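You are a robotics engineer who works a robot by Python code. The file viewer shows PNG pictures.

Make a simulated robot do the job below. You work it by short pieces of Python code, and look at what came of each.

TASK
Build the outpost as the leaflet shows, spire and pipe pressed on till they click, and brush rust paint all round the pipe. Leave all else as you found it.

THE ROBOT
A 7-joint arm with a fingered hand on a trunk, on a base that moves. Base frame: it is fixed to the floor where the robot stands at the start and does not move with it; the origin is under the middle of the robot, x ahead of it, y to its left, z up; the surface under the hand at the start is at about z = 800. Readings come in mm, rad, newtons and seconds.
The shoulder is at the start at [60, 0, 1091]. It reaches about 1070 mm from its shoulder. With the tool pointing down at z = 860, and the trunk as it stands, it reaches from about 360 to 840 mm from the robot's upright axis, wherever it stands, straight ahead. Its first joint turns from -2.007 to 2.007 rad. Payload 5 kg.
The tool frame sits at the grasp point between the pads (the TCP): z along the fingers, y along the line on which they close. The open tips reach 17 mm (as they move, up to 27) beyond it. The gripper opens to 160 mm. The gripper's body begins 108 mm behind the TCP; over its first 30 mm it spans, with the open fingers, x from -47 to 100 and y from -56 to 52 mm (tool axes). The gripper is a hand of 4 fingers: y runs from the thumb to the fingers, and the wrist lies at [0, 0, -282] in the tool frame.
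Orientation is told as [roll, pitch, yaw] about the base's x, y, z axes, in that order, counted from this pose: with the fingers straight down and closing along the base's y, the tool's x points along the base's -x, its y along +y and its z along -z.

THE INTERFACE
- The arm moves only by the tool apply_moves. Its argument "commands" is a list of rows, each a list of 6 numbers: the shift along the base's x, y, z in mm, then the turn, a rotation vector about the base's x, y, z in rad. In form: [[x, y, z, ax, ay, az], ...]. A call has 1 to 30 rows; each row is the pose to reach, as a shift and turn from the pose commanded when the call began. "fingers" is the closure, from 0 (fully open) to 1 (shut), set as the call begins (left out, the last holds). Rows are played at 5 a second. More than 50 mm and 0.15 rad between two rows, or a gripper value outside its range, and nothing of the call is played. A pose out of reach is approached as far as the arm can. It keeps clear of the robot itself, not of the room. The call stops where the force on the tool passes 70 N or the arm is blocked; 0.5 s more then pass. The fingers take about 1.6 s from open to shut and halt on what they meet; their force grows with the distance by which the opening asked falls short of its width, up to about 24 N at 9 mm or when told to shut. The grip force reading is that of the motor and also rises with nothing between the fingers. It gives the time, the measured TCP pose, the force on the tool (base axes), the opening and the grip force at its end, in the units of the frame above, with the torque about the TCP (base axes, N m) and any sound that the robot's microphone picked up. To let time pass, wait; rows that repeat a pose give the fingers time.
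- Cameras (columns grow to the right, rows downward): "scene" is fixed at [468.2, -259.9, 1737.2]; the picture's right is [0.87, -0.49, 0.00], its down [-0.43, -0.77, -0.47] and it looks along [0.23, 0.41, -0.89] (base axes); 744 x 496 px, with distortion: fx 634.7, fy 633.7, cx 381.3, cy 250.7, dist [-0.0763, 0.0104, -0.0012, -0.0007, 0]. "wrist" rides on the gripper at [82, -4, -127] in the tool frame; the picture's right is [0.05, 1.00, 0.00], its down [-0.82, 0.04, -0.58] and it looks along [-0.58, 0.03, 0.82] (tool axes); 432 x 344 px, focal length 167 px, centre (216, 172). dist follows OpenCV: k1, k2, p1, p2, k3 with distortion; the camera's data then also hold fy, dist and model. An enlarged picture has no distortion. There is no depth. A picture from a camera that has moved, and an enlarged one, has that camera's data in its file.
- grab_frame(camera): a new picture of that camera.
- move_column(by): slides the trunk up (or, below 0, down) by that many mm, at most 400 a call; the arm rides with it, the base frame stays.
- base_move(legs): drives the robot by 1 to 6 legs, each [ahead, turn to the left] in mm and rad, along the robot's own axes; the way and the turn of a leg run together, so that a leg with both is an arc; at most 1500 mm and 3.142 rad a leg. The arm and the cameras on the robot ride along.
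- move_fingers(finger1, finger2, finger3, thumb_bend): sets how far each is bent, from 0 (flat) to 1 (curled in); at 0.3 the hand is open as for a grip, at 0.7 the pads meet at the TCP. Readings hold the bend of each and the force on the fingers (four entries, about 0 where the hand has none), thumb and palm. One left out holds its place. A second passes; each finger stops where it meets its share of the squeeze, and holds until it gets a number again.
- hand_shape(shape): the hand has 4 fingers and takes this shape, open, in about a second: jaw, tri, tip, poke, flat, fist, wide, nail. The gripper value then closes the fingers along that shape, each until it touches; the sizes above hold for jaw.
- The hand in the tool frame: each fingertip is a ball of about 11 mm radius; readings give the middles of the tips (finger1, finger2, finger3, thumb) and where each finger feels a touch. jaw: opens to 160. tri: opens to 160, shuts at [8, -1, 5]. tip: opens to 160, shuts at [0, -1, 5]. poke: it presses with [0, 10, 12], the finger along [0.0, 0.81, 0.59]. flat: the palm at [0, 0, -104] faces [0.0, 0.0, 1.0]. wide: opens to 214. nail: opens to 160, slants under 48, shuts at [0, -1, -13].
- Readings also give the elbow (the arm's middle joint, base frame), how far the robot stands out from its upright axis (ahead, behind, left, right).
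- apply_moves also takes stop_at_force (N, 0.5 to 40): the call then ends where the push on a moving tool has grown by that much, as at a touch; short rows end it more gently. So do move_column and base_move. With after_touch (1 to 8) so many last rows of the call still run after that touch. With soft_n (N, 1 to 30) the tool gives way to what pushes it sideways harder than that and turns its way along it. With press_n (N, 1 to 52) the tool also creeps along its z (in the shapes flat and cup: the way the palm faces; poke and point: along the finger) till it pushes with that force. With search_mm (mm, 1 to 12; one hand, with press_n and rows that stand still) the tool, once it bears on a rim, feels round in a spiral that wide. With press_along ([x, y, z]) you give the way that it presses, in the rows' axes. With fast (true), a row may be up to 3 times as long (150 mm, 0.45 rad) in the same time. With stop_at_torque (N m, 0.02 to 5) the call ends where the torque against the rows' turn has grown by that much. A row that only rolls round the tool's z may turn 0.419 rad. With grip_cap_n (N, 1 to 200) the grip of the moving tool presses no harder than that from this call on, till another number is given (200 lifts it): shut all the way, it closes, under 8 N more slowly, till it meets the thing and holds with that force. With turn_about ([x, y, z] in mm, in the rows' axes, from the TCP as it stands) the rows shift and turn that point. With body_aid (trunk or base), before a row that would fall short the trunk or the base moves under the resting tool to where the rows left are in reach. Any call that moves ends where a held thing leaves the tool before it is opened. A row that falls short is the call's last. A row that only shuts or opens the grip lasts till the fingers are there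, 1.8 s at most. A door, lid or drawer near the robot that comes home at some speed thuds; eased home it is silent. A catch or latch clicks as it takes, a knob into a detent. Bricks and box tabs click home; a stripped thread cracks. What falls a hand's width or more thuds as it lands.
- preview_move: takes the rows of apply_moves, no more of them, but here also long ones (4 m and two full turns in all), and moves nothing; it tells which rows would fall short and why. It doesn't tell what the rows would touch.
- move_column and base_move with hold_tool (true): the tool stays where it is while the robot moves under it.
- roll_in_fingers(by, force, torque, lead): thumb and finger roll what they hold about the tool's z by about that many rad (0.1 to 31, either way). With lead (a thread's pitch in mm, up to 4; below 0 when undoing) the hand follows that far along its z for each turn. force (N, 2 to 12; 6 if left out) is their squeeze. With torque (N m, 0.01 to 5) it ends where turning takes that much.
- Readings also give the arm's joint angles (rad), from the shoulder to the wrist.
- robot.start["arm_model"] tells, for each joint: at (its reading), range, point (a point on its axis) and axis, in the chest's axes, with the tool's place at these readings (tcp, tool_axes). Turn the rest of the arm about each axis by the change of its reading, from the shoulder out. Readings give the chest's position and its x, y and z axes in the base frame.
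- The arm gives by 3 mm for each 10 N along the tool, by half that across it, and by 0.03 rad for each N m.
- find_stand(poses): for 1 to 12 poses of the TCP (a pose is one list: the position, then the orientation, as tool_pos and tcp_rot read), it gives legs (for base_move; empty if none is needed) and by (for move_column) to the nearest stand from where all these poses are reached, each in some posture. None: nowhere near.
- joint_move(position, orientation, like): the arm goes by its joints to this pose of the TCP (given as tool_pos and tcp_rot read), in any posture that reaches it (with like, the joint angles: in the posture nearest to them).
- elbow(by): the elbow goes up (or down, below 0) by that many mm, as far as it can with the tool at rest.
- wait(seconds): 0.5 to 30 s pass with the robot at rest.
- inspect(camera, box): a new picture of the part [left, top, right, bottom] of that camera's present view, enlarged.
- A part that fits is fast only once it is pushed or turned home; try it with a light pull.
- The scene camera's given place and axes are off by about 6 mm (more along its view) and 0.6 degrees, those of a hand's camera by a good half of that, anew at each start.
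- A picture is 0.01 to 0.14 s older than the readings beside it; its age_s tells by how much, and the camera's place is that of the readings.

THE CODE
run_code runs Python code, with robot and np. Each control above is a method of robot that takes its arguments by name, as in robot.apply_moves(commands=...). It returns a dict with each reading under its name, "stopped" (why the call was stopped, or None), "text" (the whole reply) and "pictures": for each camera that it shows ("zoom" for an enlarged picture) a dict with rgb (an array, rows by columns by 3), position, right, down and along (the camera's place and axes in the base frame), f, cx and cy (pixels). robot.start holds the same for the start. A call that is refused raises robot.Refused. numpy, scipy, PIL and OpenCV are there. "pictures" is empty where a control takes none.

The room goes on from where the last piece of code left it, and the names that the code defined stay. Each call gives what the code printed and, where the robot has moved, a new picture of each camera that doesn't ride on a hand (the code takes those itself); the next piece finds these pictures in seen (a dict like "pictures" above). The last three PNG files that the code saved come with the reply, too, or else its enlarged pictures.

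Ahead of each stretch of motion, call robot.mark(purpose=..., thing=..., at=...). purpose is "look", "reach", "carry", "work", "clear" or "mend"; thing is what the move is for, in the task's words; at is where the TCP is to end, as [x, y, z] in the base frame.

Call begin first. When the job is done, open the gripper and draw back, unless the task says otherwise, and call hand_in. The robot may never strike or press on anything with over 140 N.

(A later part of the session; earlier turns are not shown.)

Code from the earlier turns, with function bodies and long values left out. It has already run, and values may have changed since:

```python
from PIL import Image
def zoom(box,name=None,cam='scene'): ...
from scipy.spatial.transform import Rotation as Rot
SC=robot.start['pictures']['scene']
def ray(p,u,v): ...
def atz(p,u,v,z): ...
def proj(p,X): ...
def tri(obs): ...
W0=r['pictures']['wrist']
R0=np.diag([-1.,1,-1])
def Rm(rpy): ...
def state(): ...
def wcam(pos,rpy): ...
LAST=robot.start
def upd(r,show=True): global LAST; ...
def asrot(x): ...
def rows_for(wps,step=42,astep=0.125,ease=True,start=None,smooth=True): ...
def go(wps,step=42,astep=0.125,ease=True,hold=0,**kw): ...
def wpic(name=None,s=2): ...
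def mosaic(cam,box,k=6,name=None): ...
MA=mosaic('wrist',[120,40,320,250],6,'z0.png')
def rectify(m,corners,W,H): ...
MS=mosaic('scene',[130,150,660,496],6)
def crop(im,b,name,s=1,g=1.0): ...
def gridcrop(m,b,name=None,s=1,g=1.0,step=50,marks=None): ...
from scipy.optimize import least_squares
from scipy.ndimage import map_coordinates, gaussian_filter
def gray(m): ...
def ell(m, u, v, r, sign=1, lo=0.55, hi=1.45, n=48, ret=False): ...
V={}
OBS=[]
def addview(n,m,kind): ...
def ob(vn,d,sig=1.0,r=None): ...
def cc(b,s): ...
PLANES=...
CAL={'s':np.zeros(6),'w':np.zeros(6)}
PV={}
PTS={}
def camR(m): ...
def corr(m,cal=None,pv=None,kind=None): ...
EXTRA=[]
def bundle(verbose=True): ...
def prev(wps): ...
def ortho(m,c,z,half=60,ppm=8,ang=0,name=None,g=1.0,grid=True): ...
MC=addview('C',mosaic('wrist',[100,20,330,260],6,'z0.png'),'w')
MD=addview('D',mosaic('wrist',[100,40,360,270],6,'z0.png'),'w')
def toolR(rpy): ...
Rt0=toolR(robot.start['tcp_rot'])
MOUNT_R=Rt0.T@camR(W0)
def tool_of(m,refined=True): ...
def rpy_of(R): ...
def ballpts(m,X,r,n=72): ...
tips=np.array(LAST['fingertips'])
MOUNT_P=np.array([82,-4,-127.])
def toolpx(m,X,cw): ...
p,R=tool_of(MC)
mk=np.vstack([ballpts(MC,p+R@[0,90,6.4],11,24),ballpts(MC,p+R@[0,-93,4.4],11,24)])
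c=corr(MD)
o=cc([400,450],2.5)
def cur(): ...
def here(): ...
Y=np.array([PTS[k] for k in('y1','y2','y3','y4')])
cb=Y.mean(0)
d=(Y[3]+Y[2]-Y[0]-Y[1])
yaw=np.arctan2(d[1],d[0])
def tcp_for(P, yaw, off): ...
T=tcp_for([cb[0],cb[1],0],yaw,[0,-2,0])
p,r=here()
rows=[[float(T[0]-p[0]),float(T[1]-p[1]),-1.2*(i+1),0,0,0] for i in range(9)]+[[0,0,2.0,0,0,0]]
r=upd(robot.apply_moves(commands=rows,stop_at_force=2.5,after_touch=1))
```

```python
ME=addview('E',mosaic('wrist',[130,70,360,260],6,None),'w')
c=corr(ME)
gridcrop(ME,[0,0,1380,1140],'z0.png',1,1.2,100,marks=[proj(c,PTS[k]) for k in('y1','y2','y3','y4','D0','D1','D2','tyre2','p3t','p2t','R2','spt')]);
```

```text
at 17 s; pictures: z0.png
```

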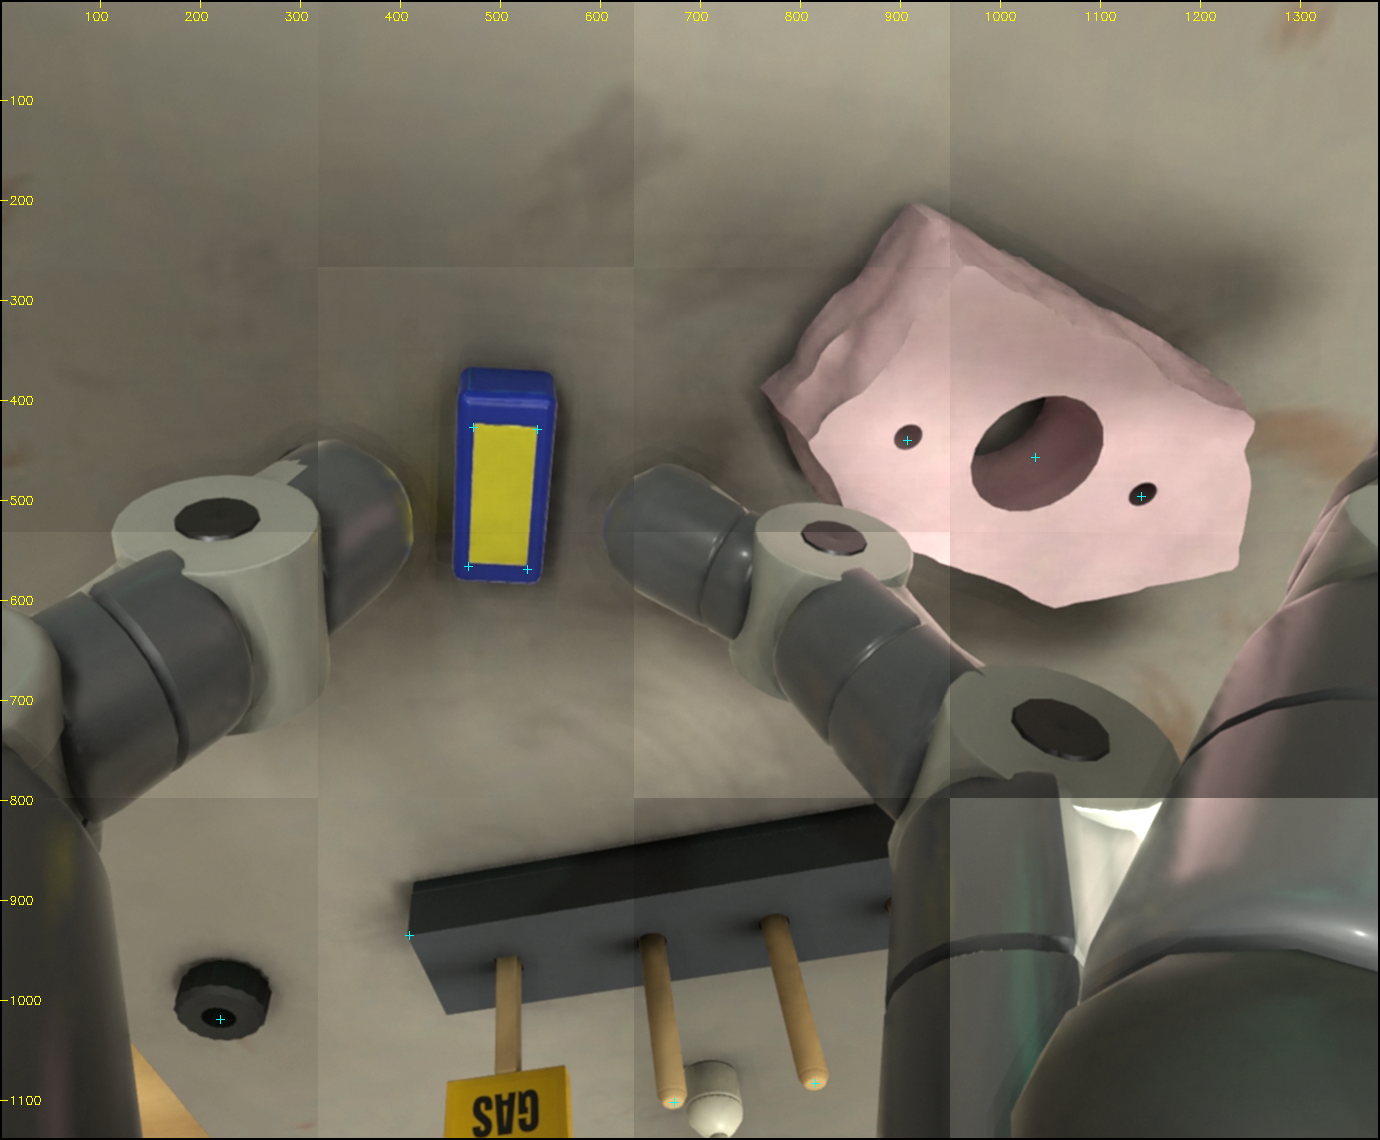

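```python
ob('E',dict(D2=(908,437,13),D1=(1143,494,12),D0=(1037,453,61),y1=(474,423),y2=(538,426),y3=(528,565),y4=(469,562),tyre2=(219,1017),p3t=(673,1102),p2t=(815,1083),R2=(409,935)))
sd=bundle()
Y=np.array([PTS[k] for k in('y1','y2','y3','y4')]); cb=Y.mean(0); d=(Y[3]+Y[2]-Y[0]-Y[1]); yaw=np.arctan2(d[1],d[0]); print(cb,yaw)
T=tcp_for([cb[0],cb[1],0],yaw,[0,-1.2,0])
robot.mark(purpose='reach',thing='blue and yellow block (step 2)',at=[float(T[0]),float(T[1]),832.5])
go([((T[0],T[1],832.6),(0,0,yaw))],step=5)
def grip(cap,f=1.0,n=1,**kw):
    r=upd(robot.apply_moves(commands=[[0,0,0,0,0,0]]*n,fingers=f,grip_cap_n=cap,**kw)); print('   grip',r['grip_force'],r['fingertips'],r['bend']); return r
here()
grip(8)
MF=mosaic('wrist',[160,110,270,200],6,None); MF['kind']='w'
gridcrop(MF,[0,0,660,540],'z0.png',2,1.2);here()
```

```text
cal s [6.5 5.2 4. ] [ 6.7  0.5 -0.8] +- [1.5 1.4 1.6] [1.4 1.6 1. ]
cal w [0.1 4.6 0.7] [ 5.7  1.3 -0.9] +- [0.5 0.5 1.3] [1.4 1.1 1.3]
S0 rms 0.73 [('PL4', 3.6)] 
A rms 0.80 [('R1', 2.0)] (array([0.5, 0.2, 0.2]), array([-0.3,  0.6, -0.6]))
B rms 0.85 [] (array([-0.2,  0.1, -0.1]), array([-0.4, -0.1, -0.8]))
W0 rms 0.64 [] (array([-0.3,  0.2,  0. ]), array([0.4, 0.3, 0.1]))
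C rms 0.63 [('PL4', 2.7)] (array([-0. , -0.4,  0.4]), array([-0.5, -1.6,  1.1]))
D rms 0.34 [] (array([-0.3,  0.1, -0.6]), array([ 0.2,  1. , -0.1]))
E rms 0.49 [] (array([ 0.4, -0. , -0. ]), array([-0.2,  0.3,  0.4]))
[ 551.7 -207.9  824.8] -0.11741068070790449
t 18.0 pos [553.7, -205.3, 831.9] rot [-0.006, 0.005, -0.116] F [0.4, -0.1, 0.1] w 29.2 ff [0.1, 0.0, 0.0, 0.0, 0.0, 0.1] stop None
    ["joints allow a turn about the tool's z of: [6.283, -1.571]"]
here [ 554.2 -208.   832.7] [-0.0074, 0.0052, -0.1133]
t 19.3 pos [553.5, -205.8, 831.9] rot [-0.006, 0.005, -0.116] F [0.5, 0.3, -0.3] w 12.7 ff [0.1, 4.9, 0.1, 0.1, 4.8, 0.0] stop None
    ['mean force: [0.01, -0.23, -0.07]', 'touch: [-, [-0.2, 5.7, 5.8], -, [-0.5, -10.9, 7.8]]', "joints allow a turn about the tool's z of: [6.283, -1.571]"]
   grip 8.4 [[29.7, 120.6, -10.8], [0.0, 13.3, 6.0], [-29.1, 120.9, -10.6], [-0.3, -20.2, 4.4]] [0.04, 0.68, 0.04, 0.66]
here [ 554.1 -208.4  832.6] [-0.0072, 0.0052, -0.1147]
at 19 s; pictures: scene, z0.png
```

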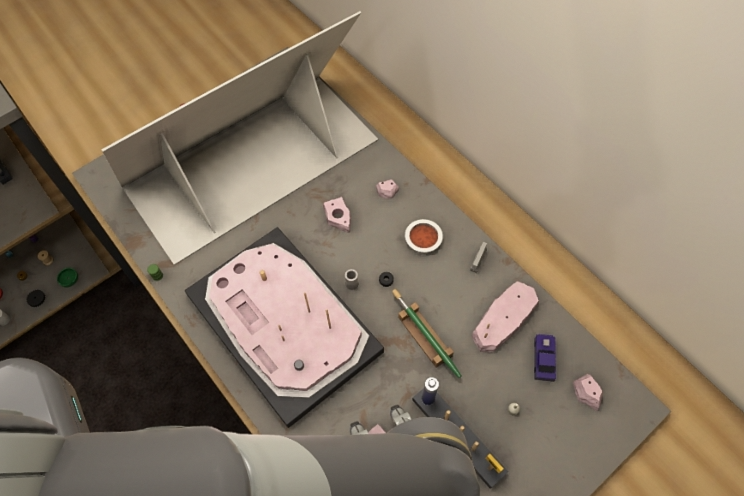

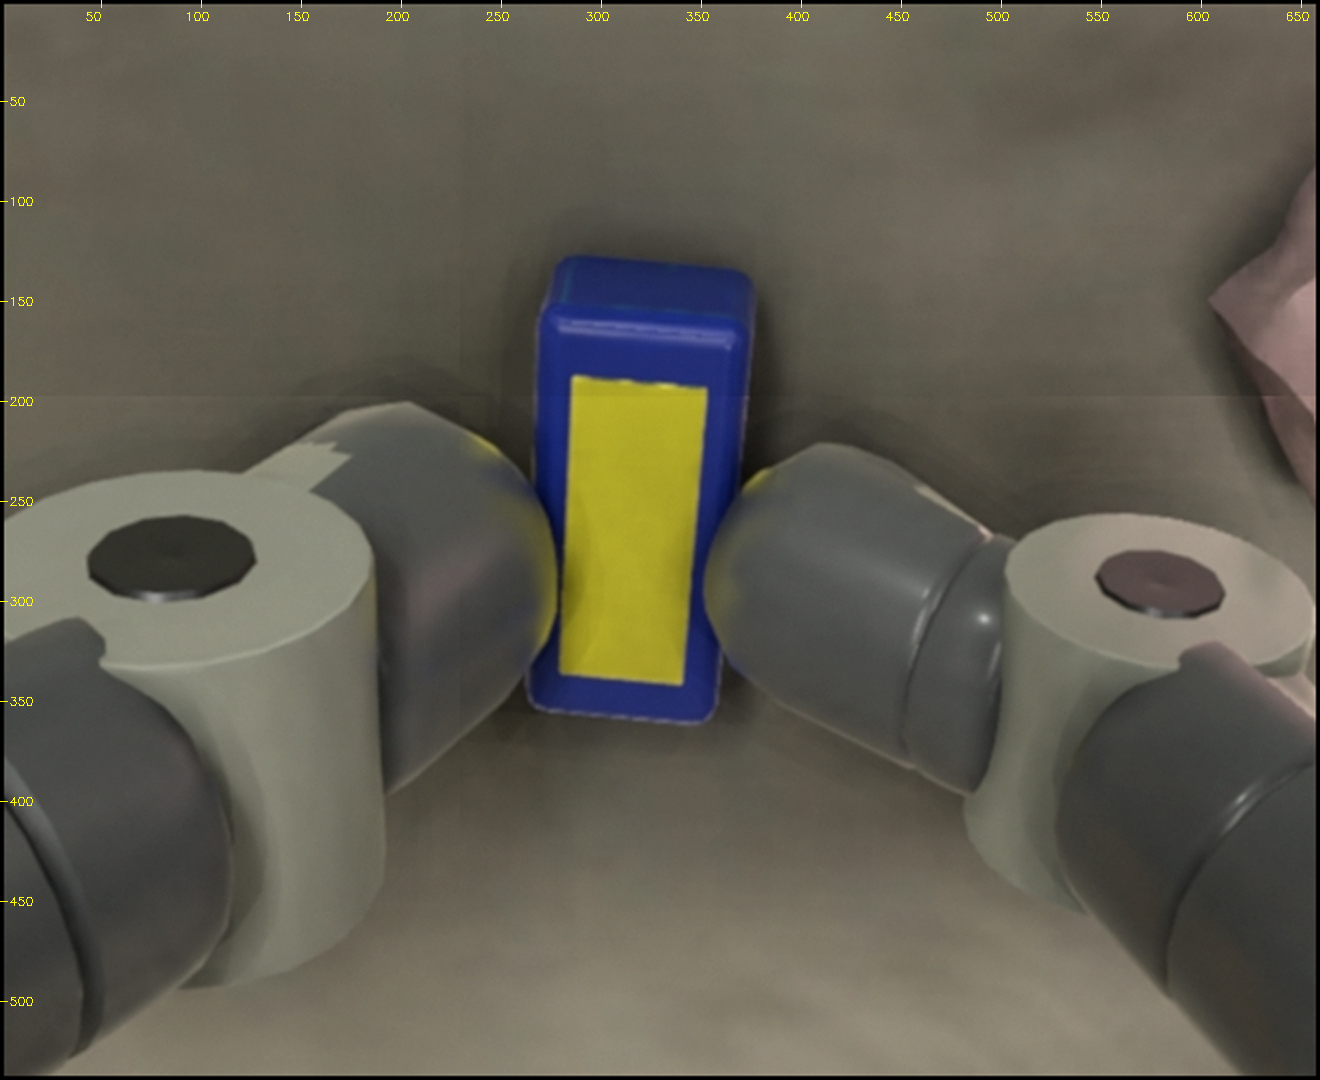

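```python
ANG=np.arctan2(*(np.array(PTS['c2']+PTS['c1']-PTS['c3']-PTS['c4'])[[1,0]]))-np.pi/2; print('model angle',ANG)
ci=np.mean([PTS[k] for k in('i1','i2','i3','i4')],0); print(ci,PTS['h1'])
yw=ANG-np.pi/2
T=tcp_for([ci[0],ci[1],0],yw,[1.5,-3,0])
robot.mark(purpose='carry',thing='blue and yellow block (step 2)',at=[float(T[0]),float(T[1]),876])
p,r=cur()
go([((p[0],p[1],860),None),((540,-160,930),(0,0,-0.35)),((485,90,950),(0,0,yw+0.1)),((T[0],T[1],925),(0,0,yw)),((T[0],T[1],884),None)],step=36)
MG=addview('G',mosaic('wrist',[120,60,330,230],6,None),'w'); c=corr(MG)
KB=['c1','c2','c3','c4','i1','i2','i3','i4','b1','b2','b3','b4','hg','hr','s1t','s2t','Tt','Pt','sq','L1t','L2t','h1','h2','h3','s1b','s2b']
gridcrop(MG,[0,0,1260,1020],'z0.png',1.2,1.1,100,marks=[proj(c,PTS[k]) for k in KB]);here()
```

```text
model angle 0.18733263791716892
[476.9 150.7 849.5] [534.4 232.6 854.8]
t 22.8 pos [480.8, 153.8, 881.1] rot [-0.001, -0.006, -1.382] F [0.1, 0.6, 0.8] w 12.7 ff [0.0, 6.3, 0.1, 0.1, 5.6, 0.0] stop None
    ['touch: [-, [0.1, 6.0, 5.2], -, [-0.8, -10.4, 6.5]]', "joints allow a turn about the tool's z of: [2.967, -3.665]"]
here [478.6 153.5 881.6] [0.0004, -0.0045, -1.3841]
at 23 s; pictures: scene, z0.png
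```

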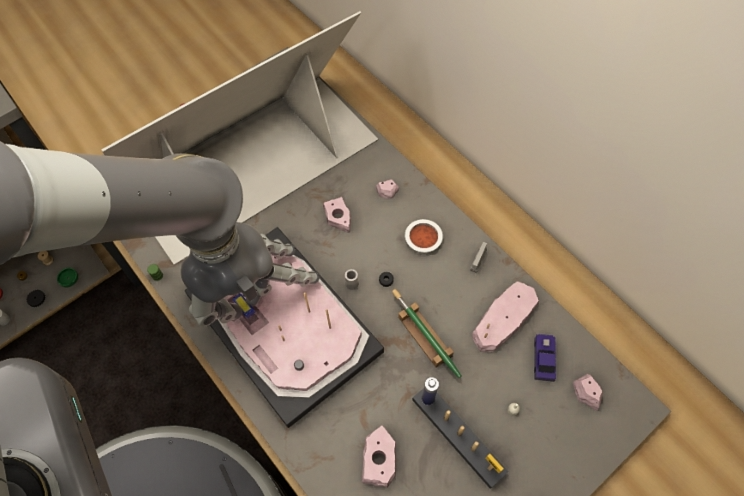

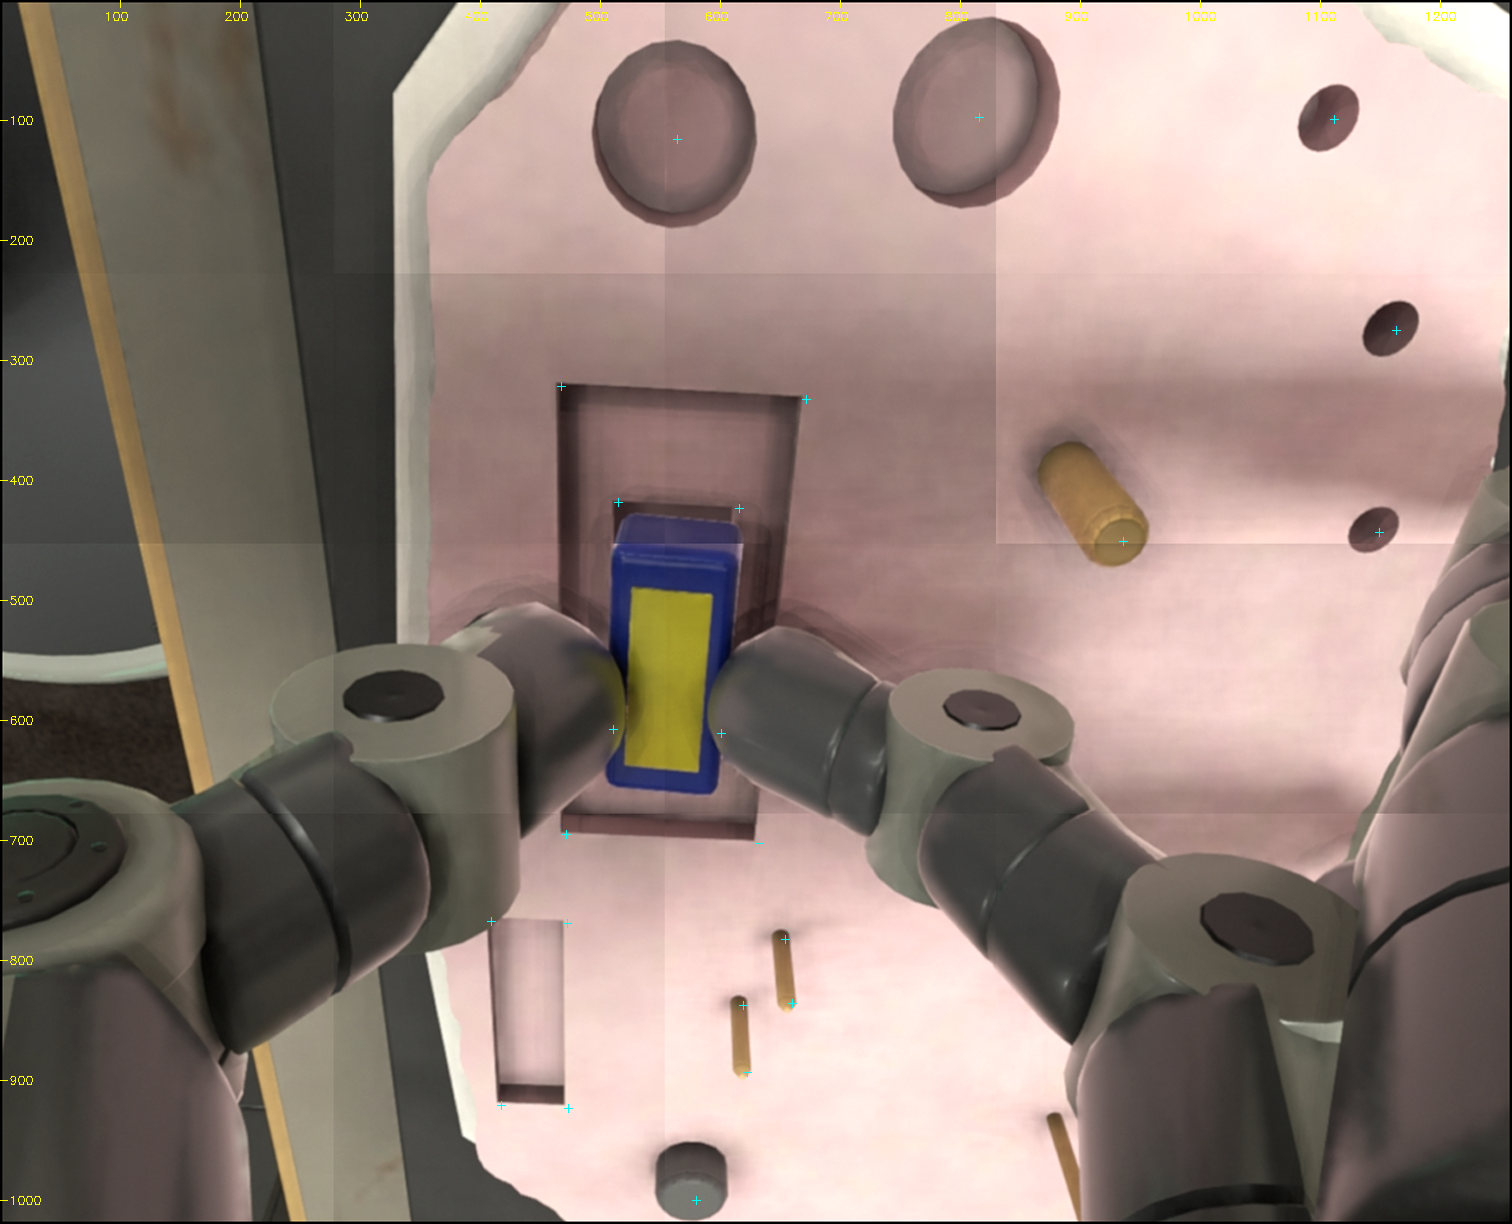

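```python
o=cc([0,0],1.2)
ob('G',dict(c1=o(556,382),c2=o(803,396),c3=o(755,841),c4=o(561,832),i1=o(613,500),i2=o(735,506),b1=o(487,917),b2=o(564,920),b3=o(565,1105),b4=o(497,1102),h1=o(1328,118,31),h2=o(1391,328,27),h3=o(1374,530,23),s1t=o(786,1003),s2t=o(741,1070),Tt=o(1119,542),s1b=o(781,936),s2b=o(739,1002),L1b=o(1055,1119)))
sd=bundle()
def szoom(X,name=None,half=50,g=1.0,s=2,marks=None):
    u,v=proj(SC,X); # rough
    # convert to undistorted coords
    und=dict(SC); und.pop('dist'); und.pop('fy'); u,v=proj(und,X)
    m=mosaic('scene',[int(max(0,u-half*1.3)),int(max(0,v-half)),int(min(744,u+half*1.3)),int(min(496,v+half))],6); m['kind']='s'
    if name: gridcrop(m,[0,0,9999,9999],name,s,g,50,marks=None if marks is None else [proj(corr(m),X) for X in marks])
    return m
SG=szoom((477,150,860),'z0.png',40,1.3,2,[PTS[k] for k in KB])
gridcrop(MG,[440,380,700,720],'z1.png',3,1.3);
```

```text
cal s [6.4 4.9 3.6] [ 6.6  0.1 -0.6] +- [1.4 1.3 1.4] [1.3 1.5 1. ]
cal w [0.2 4.7 0.2] [ 6.3  1.3 -1.3] +- [0.4 0.5 1. ] [1.2 1.1 1.2]
S0 rms 0.77 [('PL4', 3.6), ('L1b', 2.0)] 
A rms 0.86 [('Tt', 2.4), ('R1', 2.0)] (array([0.5, 0.2, 0.2]), array([-0.2,  0.7, -0.8]))
B rms 0.87 [] (array([-0.3,  0.1, -0.1]), array([-0.5,  0. , -1. ]))
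W0 rms 0.64 [] (array([-0.3,  0.2,  0. ]), array([ 0.4,  0.3, -0. ]))
C rms 0.69 [('PL4', 2.8)] (array([-0.1, -0.4,  0.4]), array([-0.6, -1.5,  0.8]))
D rms 0.35 [] (array([-0.3,  0.1, -0.7]), array([ 0.2,  1.2, -0.1]))
E rms 0.49 [] (array([ 0.4, -0. , -0.1]), array([-0.3,  0.4,  0.3]))
G rms 29.01 [('L1b', 126.4)] (array([ 0.2, -0. ,  0.2]), array([-0.3, -0.2,  1.2]))
at 23 s; pictures: z0.png, z1.png
```

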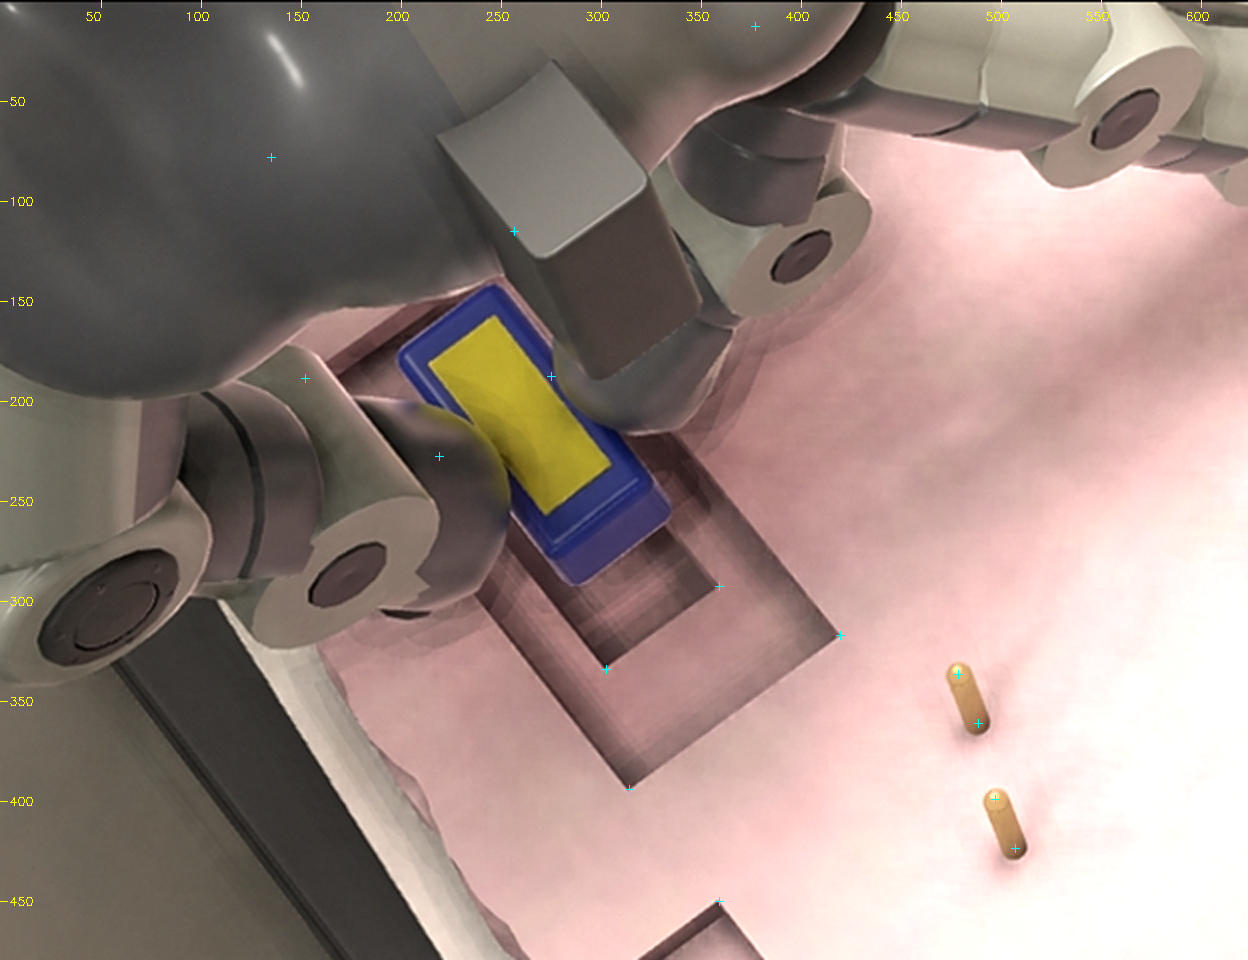

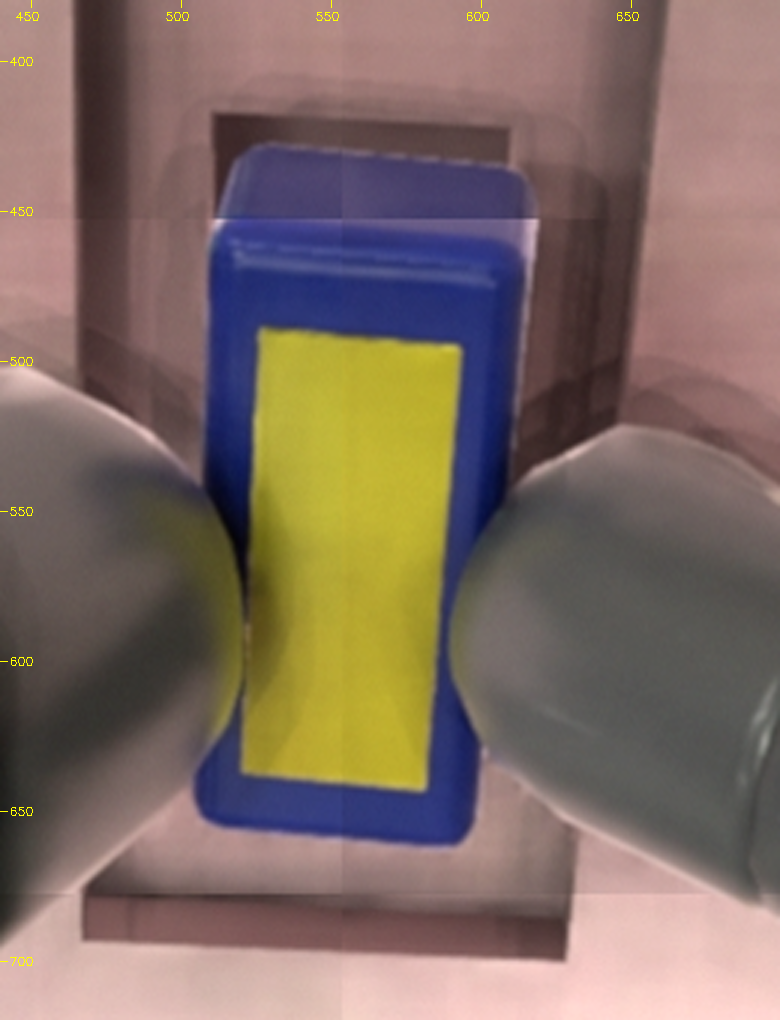

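```python
for i,x in enumerate(OBS):
    if x[0]=='G' and x[1]=='L1b': OBS[i]=(x[0],'L2b',x[2],x[3])
OBS[:]=[x for x in OBS if x[1]!='PL4']
sd=bundle(False)
ow=cc([440,380],3); os_=cc([0,0],2)
L=[]
for a,b in zip(((259,327),(461,346),(427,791),(241,772)),((429,364),(495,316),(611,464),(547,516))):
    X,e=tri([(corr(MG),*ow(*a)),(corr(SG),*os_(*b))]); L.append(X); print(X,np.array(e))
L=np.array(L); ex=(L[3]+L[2]-L[0]-L[1]); ex/=np.linalg.norm(ex); ey=(L[1]+L[2]-L[0]-L[3]); ey/=np.linalg.norm(ey); nz=np.cross(ex,ey)
ci=np.mean([PTS[k] for k in('i1','i2','i3','i4')],0); ANG=np.arctan2(*(np.array(PTS['c2']+PTS['c1']-PTS['c3']-PTS['c4'])[[1,0]]))-np.pi/2
print('centre',L.mean(0),'normal',np.round(nz,3).tolist(),'yaw',np.arctan2(ex[1],ex[0]),'want',ANG-np.pi/2,'pocket',ci,'mid',L.mean(0)-6.5*nz,'bot',L.mean(0)-13*nz)
print(tool_of(MG)[0],PTS['c1'])
```

```text
[468.7 167.  874.8] [0.2 0.2]
[478.4 168.7 875.5] [0.1 0.1]
[482.9 143.3 876.2] [0. 0.]
[473.2 141.4 875.1] [0.2 0.2]
centre [475.8 155.1 875.4] normal [-0.092, 0.002, 0.996] yaw -1.394971756308717 want -1.3841494914113068 pocket [476.5 151.  849.6] mid [476.4 155.1 868.9] bot [477.  155.1 862.4]
[478.9 153.4 881.8] [454.5 183.1 854.8]
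at 23 s; pictures: none, as the robot has not moved
```

```python
ZT=float(np.mean([PTS[k][2] for k in PLANES['top']]))
Uv=np.array([np.sin(ANG),-np.cos(ANG),0]); Vv=np.array([np.cos(ANG),np.sin(ANG),0])
def circ(c,r,n=24):
    t=np.linspace(0,2*np.pi,n,endpoint=False); N=np.c_[np.cos(t),np.sin(t),0*t]
    return np.array(c)+r*N,N      # N points outward from the hole
def poly(cs,sp=2.5,m=1.2):
    cs=np.array(cs,float); cen=cs.mean(0); P=[];N=[]
    for a,b in zip(cs,np.roll(cs,-1,0)):
        L=np.linalg.norm(b-a); t=(b-a)/L; n=np.array([t[1],-t[0],0])
        if n@(a-cen)<0: n=-n
        for s in np.linspace(m,L-m,max(2,int(L/sp))): P.append(a+t*s);N.append(n)
    return np.array(P),np.array(N)
def rgbf(m):
    if '_c' not in m: m['_c']=np.stack([gaussian_filter(m['rgb'][:,:,k].astype(np.float32),0.7) for k in range(3)])
    return m['_c']
def projs(c,P):
    Y=P-c['position']; z=Y@c['along']; return np.c_[c['cx']+c['f']*(Y@c['right'])/z,c['cy']+c['f']*(Y@c['down'])/z]
def ispink(col): return (col[0]>95)&(col[0]>col[1]*1.04)&(col[0]>col[2]*1.03)&(col[2]>col[1]*0.9)
def edges(m,c,P,N,rng=8,test=ispink,minS=2.0):
    q=projs(c,P); Tn=np.cross(N,[0,0,1.]); t=projs(c,P+Tn*0.1)-q; n=np.c_[t[:,1],-t[:,0]]; n/=np.linalg.norm(n,axis=1)[:,None]+1e-9
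    n*=np.sign(((projs(c,P+N*0.1)-q)*n).sum(1))[:,None]
    s=np.arange(-rng-3,rng+3.01,0.25); X=q[:,0,None]+n[:,0,None]*s; Y=q[:,1,None]+n[:,1,None]*s
    im=rgbf(m); pr=np.stack([map_coordinates(im[k],[Y,X],order=1,cval=0) for k in range(3)])
    g=gaussian_filter(np.gradient(pr.mean(0),axis=1)*4,(0,2)); g[:,:12]=0; g[:,-12:]=0
    k=np.argmax(g*np.exp(-0.5*(s/(rng*1.2))**2),1); i=np.arange(len(P)); st=g[i,k]
    ok=(st>minS)&(k>12)&(k<len(s)-13)&(q[:,0]>rng+4)&(q[:,1]>rng+4)&(q[:,0]<im.shape[2]-rng-4)&(q[:,1]<im.shape[1]-rng-4)
    if test is not None: ok&=test(pr[:,i,np.minimum(k+12,len(s)-1)])
    return q+n*s[k][:,None],n,ok
def fitshape(views,kind,x0):
    # refine a circle (cx,cy,r) or model-aligned rectangle (cx,cy,a,b) on the plane ZT
    mk=(lambda x:circ([x[0],x[1],ZT],x[2])) if kind=='c' else (lambda x:poly([np.array([x[0],x[1],ZT])+Uv*x[2]*i+Vv*x[3]*j for i,j in((-1,-1),(1,-1),(1,1),(-1,1))],sp=x0[2]/4,m=1.0))
    x=np.array(x0,float)
    for it in range(3):
        P,N=mk(x); D=[]
        for m in views:
            e,n,ok=edges(m,corr(m),P,N,4); D+= [atz(corr(m),*q,ZT) for q in e[ok]]
        D=np.array(D)
        def f(x):
            d=D[:,:2]-x[:2]
            return np.linalg.norm(d,axis=1)-x[2] if kind=='c' else np.maximum(np.abs(d@Uv[:2])-x[2],np.abs(d@Vv[:2])-x[3])
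        x=least_squares(f,x,loss='cauchy',f_scale=0.15).x
    return x,mk(x),np.median(np.abs(f(x)))
FEAT={};EDG={}
vs=[MS,MA,MC,MG]
for k,kind,x0 in [('h1','c',[*PTS['h1'][:2],3.3]),('h2','c',[*PTS['h2'][:2],3.3]),('h3','c',[*PTS['h3'][:2],3.3]),('hg','c',[*PTS['hg'][:2],9.4]),('hr','c',[*PTS['hr'][:2],9.4]),('sq','r',[*PTS['sq'][:2],2.9,2.9]),
   ('car','r',[*np.mean([PTS['c%d'%i] for i in(1,2,3,4)],0)[:2],35.7,15.7]),('slot','r',[*np.mean([PTS['b%d'%i] for i in(1,2,3,4)],0)[:2],23.5,6.5])]:
    FEAT[k],EDG[k],e=fitshape(vs,kind,x0); print(k,np.round(FEAT[k],2).tolist(),round(e,2))
ACTIVE=list(EDG)
def locate(m,keys=None,verbose=True):
    keys=keys or ACTIVE
    P=np.vstack([EDG[k][0] for k in keys]);N=np.vstack([EDG[k][1] for k in keys]); pv=np.zeros(6)
    for rng in (10,5,3):
        e,n,ok=edges(m,corr(m,pv=pv),P,N,rng)
        f=lambda x:np.r_[((projs(corr(m,pv=x),P[ok])-e[ok])*n[ok]).sum(1)/1.0,x/np.array([.6,.6,.6,.002,.002,.002])]
        pv=least_squares(f,pv,loss='cauchy',f_scale=2.0 if rng>5 else 1.0,x_scale=[1,1,1,.003,.003,.003]).x
    rr=f(pv)[:-6]
    if verbose: print('locate n',ok.sum(),'med',np.round(np.median(np.abs(rr)),2) if ok.sum() else None,'pv',pv[:3],pv[3:]*1000)
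    if 'name' not in m: m['name']='v%d'%(len(PV)+1)
    PV[m['name']]=pv; return pv
print(PV['G'][:3],PV['G'][3:]*1000,tool_of(MG)[0]); locate(MG); print(tool_of(MG)[0])
```

```text
h1 [534.16, 232.88, 3.26] 0.07
h2 [553.91, 214.24, 3.24] 0.07
h3 [566.53, 190.2, 3.24] 0.07
hg [495.26, 223.53, 9.33] 0.06
hr [462.64, 213.34, 9.32] 0.06
sq [543.4, 21.24, 2.72, 2.73] 0.08
car [476.4, 150.94, 35.65, 15.71] 0.06
slot [469.19, 70.36, 23.45, 6.53] 0.05
[ 0.1 -0.   0.2] [-0.4 -0.4  1. ] [478.9 153.4 881.8]
locate n 150 med 0.25 pv [-0.1  0.1  0.2] [-1.4 -1.2  1.2]
[478.8 153.5 881.9]
at 23 s; pictures: none, as the robot has not moved
```

```python
def look(box=(120,60,330,230),loc=True,keys=None):
    m=mosaic('wrist',list(box),6,None); m['kind']='w'
    if loc: locate(m,keys)
    return m
def totool(m,X):
    p,R=tool_of(m); return (np.array(X)-p)@R
def toworld(m,X):
    p,R=tool_of(m); return np.array(X)@R.T+p
def rel(m,wps,**kw):
    # move to true poses, starting from the refined pose of picture m
    p,R=tool_of(m); rows=rows_for(wps,kw.pop('step',10),kw.pop('astep',0.1),kw.pop('ease',True),start=(p,Rot.from_matrix(R@R0.T)))
    rows+=[rows[-1]]*kw.pop('hold',0)
    return upd(robot.apply_moves(commands=rows,**kw))
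blk=totool(MG,L.mean(0)-9*nz); bdir=(tool_of(MG)[1].T@ex)
ci=np.mean([PTS[k] for k in('i1','i2','i3','i4')],0)
rp=rpy_of(tool_of(MG)[1])+[0,0.01,0.011]
T=np.r_[ci[:2],0]-toolR(rp)@blk; T[2]=874.5; print(T,rp)
robot.mark(purpose='carry',thing='blue and yellow block (step 2)',at=[float(x) for x in T])
rel(MG,[((T[0],T[1],879),rp),(T,None)],step=4)
MH=look(); print(tool_of(MH)[0],'block',toworld(MH,blk),'pocket',ci,'yaw',np.arctan2(*(tool_of(MH)[1]@bdir)[[1,0]]))
gridcrop(MH,[400,350,750,750],'z1.png',2.5,1.3);
```

```text
[478.8 149.2 874.5] [ 0.   0.  -1.4]
t 23.9 pos [480.8, 148.1, 874.2] rot [-0.001, 0.006, -1.373] F [0.0, -0.2, 0.2] w 12.7 ff [0.0, 6.2, 0.0, 0.0, 5.8, 0.1] stop None
    ['touch: [-, [-0.2, 5.5, 6.3], -, [0.2, -9.5, 6.5]]', "joints allow a turn about the tool's z of: [5.061, -3.665]"]
locate n 134 med 0.25 pv [ 0.9 -0.3  1.1] [-1.4 -0.8  0.2]
[481.2 146.5 875.6] block [479.  148.3 860.2] pocket [476.5 151.  849.6] yaw -1.3851037455471065
at 24 s; pictures: scene, z1.png
```

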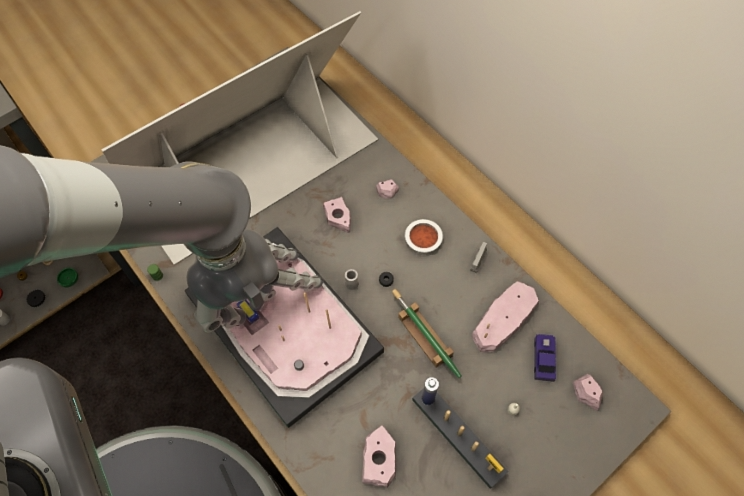

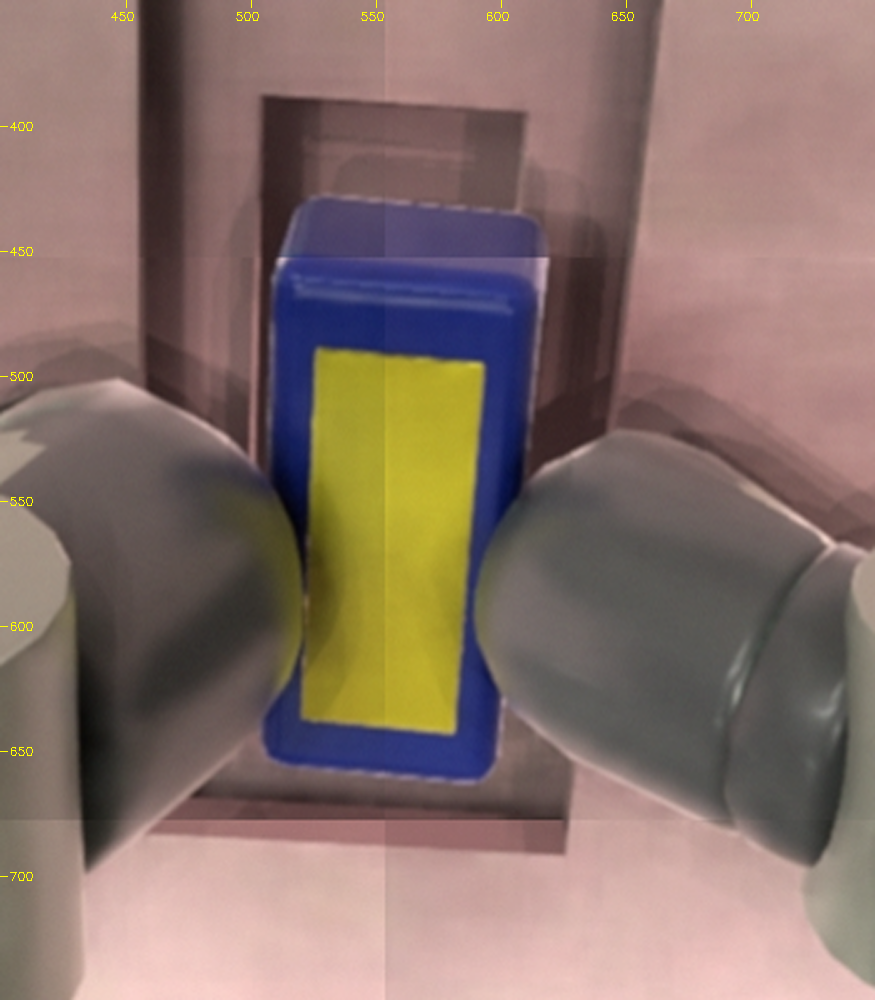

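```python
AM=robot.start['arm_model']
def fk(q,jac=False):
    R=np.eye(3); t=np.zeros(3); ax=[];pt=[]
    for j in range(7):
        a=np.array(AM['axis'][j]);a=a/np.linalg.norm(a);p=np.array(AM['point'][j])
        ax.append(R@a); pt.append(R@p+t)
        Q=Rot.from_rotvec(a*(q[j]-AM['at'][j])).as_matrix()
        t=t+R@(p-Q@p); R=R@Q
    X=R@np.array(AM['tcp'])+t
    if jac: return np.array([np.r_[np.cross(a,X-p),a] for a,p in zip(ax,pt)]).T
    return X,R@np.array(AM['tool_axes']).T,pt
LOG=[]
_am=robot.apply_moves
def rel(m,wps,**kw):
    p,R=tool_of(m); rows=rows_for(wps,kw.pop('step',10),kw.pop('astep',0.1),kw.pop('ease',True),start=(p,Rot.from_matrix(R@R0.T)))
    rows+=[rows[-1]]*kw.pop('hold',0); q0=np.array(LAST['joint angles'])
    r=upd(robot.apply_moves(commands=rows,**kw)); LOG.append((q0,rows,np.array(r['joint angles'])))
    print('   cmd',np.array(rows[-1][:3]),np.array(rows[-1][3:])*1000,'dq mrad',(np.array(r['joint angles'])-q0)*1000)
    return r
print(LAST['joint angles'],fk(LAST['joint angles'])[0]+LAST['chest position']); print(fk(LAST['joint angles'],True)[:3]/1000*10)
p,R=tool_of(MH); d=np.r_[ci[:2]-toworld(MH,blk)[:2],0]
rel(MH,[(p+d*0.6+[0,0,-1.2],None)],hold=1)
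MI=look(); print(tool_of(MI)[0]-p,(rpy_of(tool_of(MI)[1])-rpy_of(R))*1000,'block',toworld(MI,blk),'pocket',ci,'yaw',np.arctan2(*(tool_of(MI)[1]@bdir)[[1,0]]))
gridcrop(MI,[400,350,750,750],'z1.png',2.5,1.3);
```

```text
[0.14, 0.278, 0.571, 2.3, -0.433, 0.719, 0.234] [481.5 148.8 875.9]
[[ 1.5 -2.1 -1.3 -5.5 -0.9 -2.2 -0. ]
 [-3.6  0.3  4.  -2.   1.3 -1.   0. ]
 [ 0.  -3.3  0.5 -2.5  0.  -0.   0. ]]
t 24.5 pos [480.1, 148.8, 874.6] rot [0.0, 0.004, -1.373] F [-0.3, 1.0, -0.7] w 12.4 ff [0.0, 6.0, 0.0, 0.0, 5.4, 0.0] stop None
    ['touch: [-, [-0.1, 6.5, 6.3], -, [0.2, -9.8, 7.1]]', "joints allow a turn about the tool's z of: [5.061, -3.665]"]
   cmd [-1.5  1.6 -1.2] [0. 0. 0.] dq mrad [-6.  0.  0.  6.  0. -7.  9.]
locate n 138 med 0.26 pv [ 0.2 -0.5 -0.9] [-0.7 -0.7 -1.4]
[-2.3  1.2 -1.1] [ 0.4 -0.7 -0.4] block [476.7 149.5 859.1] pocket [476.5 151.  849.6] yaw -1.3855432763169266
at 24 s; pictures: scene, z1.png
```

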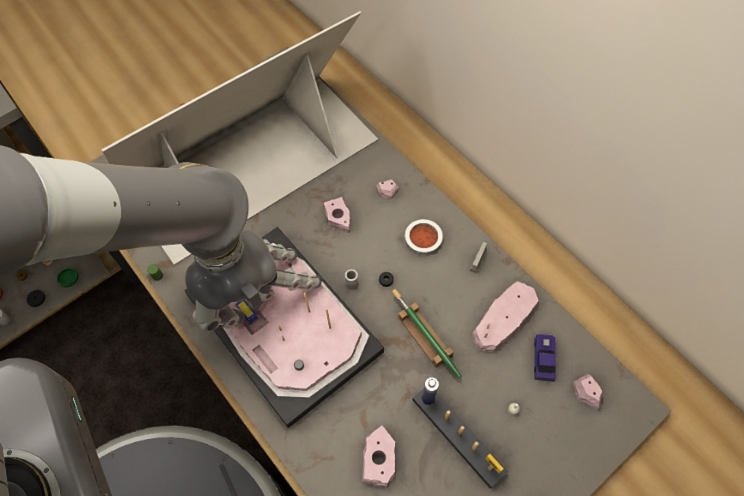

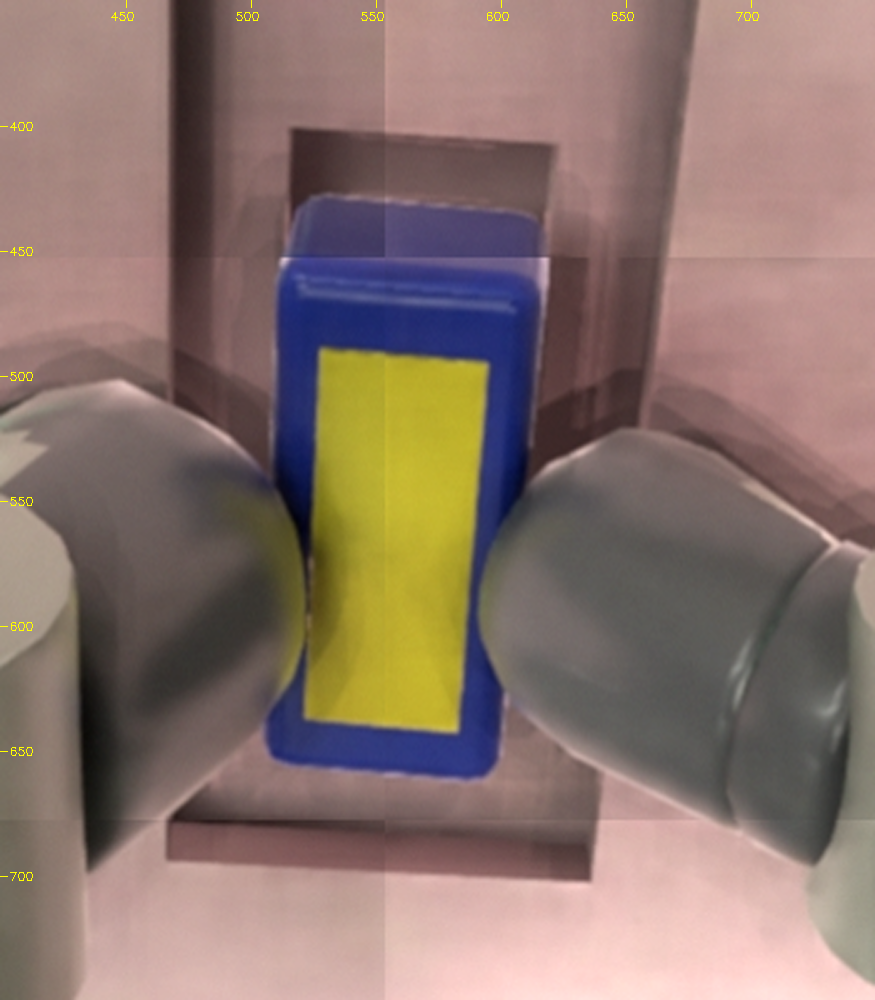

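```python
p,R=tool_of(MI)
rel(MI,[(p+[-0.3,1.45,-1.0],None)],hold=1)
MI=look(); print(tool_of(MI)[0]-p,(rpy_of(tool_of(MI)[1])-rpy_of(R))*1000,'block',toworld(MI,blk),'pocket',ci,'yaw',np.arctan2(*(tool_of(MI)[1]@bdir)[[1,0]]))
zb=toworld(MI,blk)[2]-4
box=lambda z:[np.r_[ci[:2],z]+Uv*18.4*i+Vv*8.55*j for i,j in((-1,-1),(1,-1),(1,1),(-1,1))]
gridcrop(MI,[400,350,750,750],'z1.png',2.5,1.3,marks=[proj(corr(MI),X) for X in box(zb)+box(zb+13)+box(ci[2])])
SG=szoom((477,150,860),'z0.png',25,1.3,3,box(zb)+box(zb+13))
```

```text
t 25.3 pos [479.7, 149.2, 874.4] rot [0.0, 0.004, -1.373] F [-0.3, -1.0, -0.6] w 12.3 ff [0.1, 6.0, 0.0, 0.1, 5.3, 0.0] stop None
    ['touch: [-, [-0.3, 6.2, 6.9], -, [0.1, -10.2, 7.3]]', "joints allow a turn about the tool's z of: [5.061, -3.665]"]
   cmd [-0.3  1.4 -1. ] [0. 0. 0.] dq mrad [-1.  0.  0.  1.  0.  0.  1.]
locate n 138 med 0.26 pv [ 0.  -0.5 -0.9] [-0.5 -0.8 -1.4]
[-0.7  0.5 -0.2] [ 0.2  0.5 -0.1] block [476.  150.  858.8] pocket [476.5 151.  849.6] yaw -1.385662362555444
at 25 s; pictures: scene, z1.png, z0.png
```

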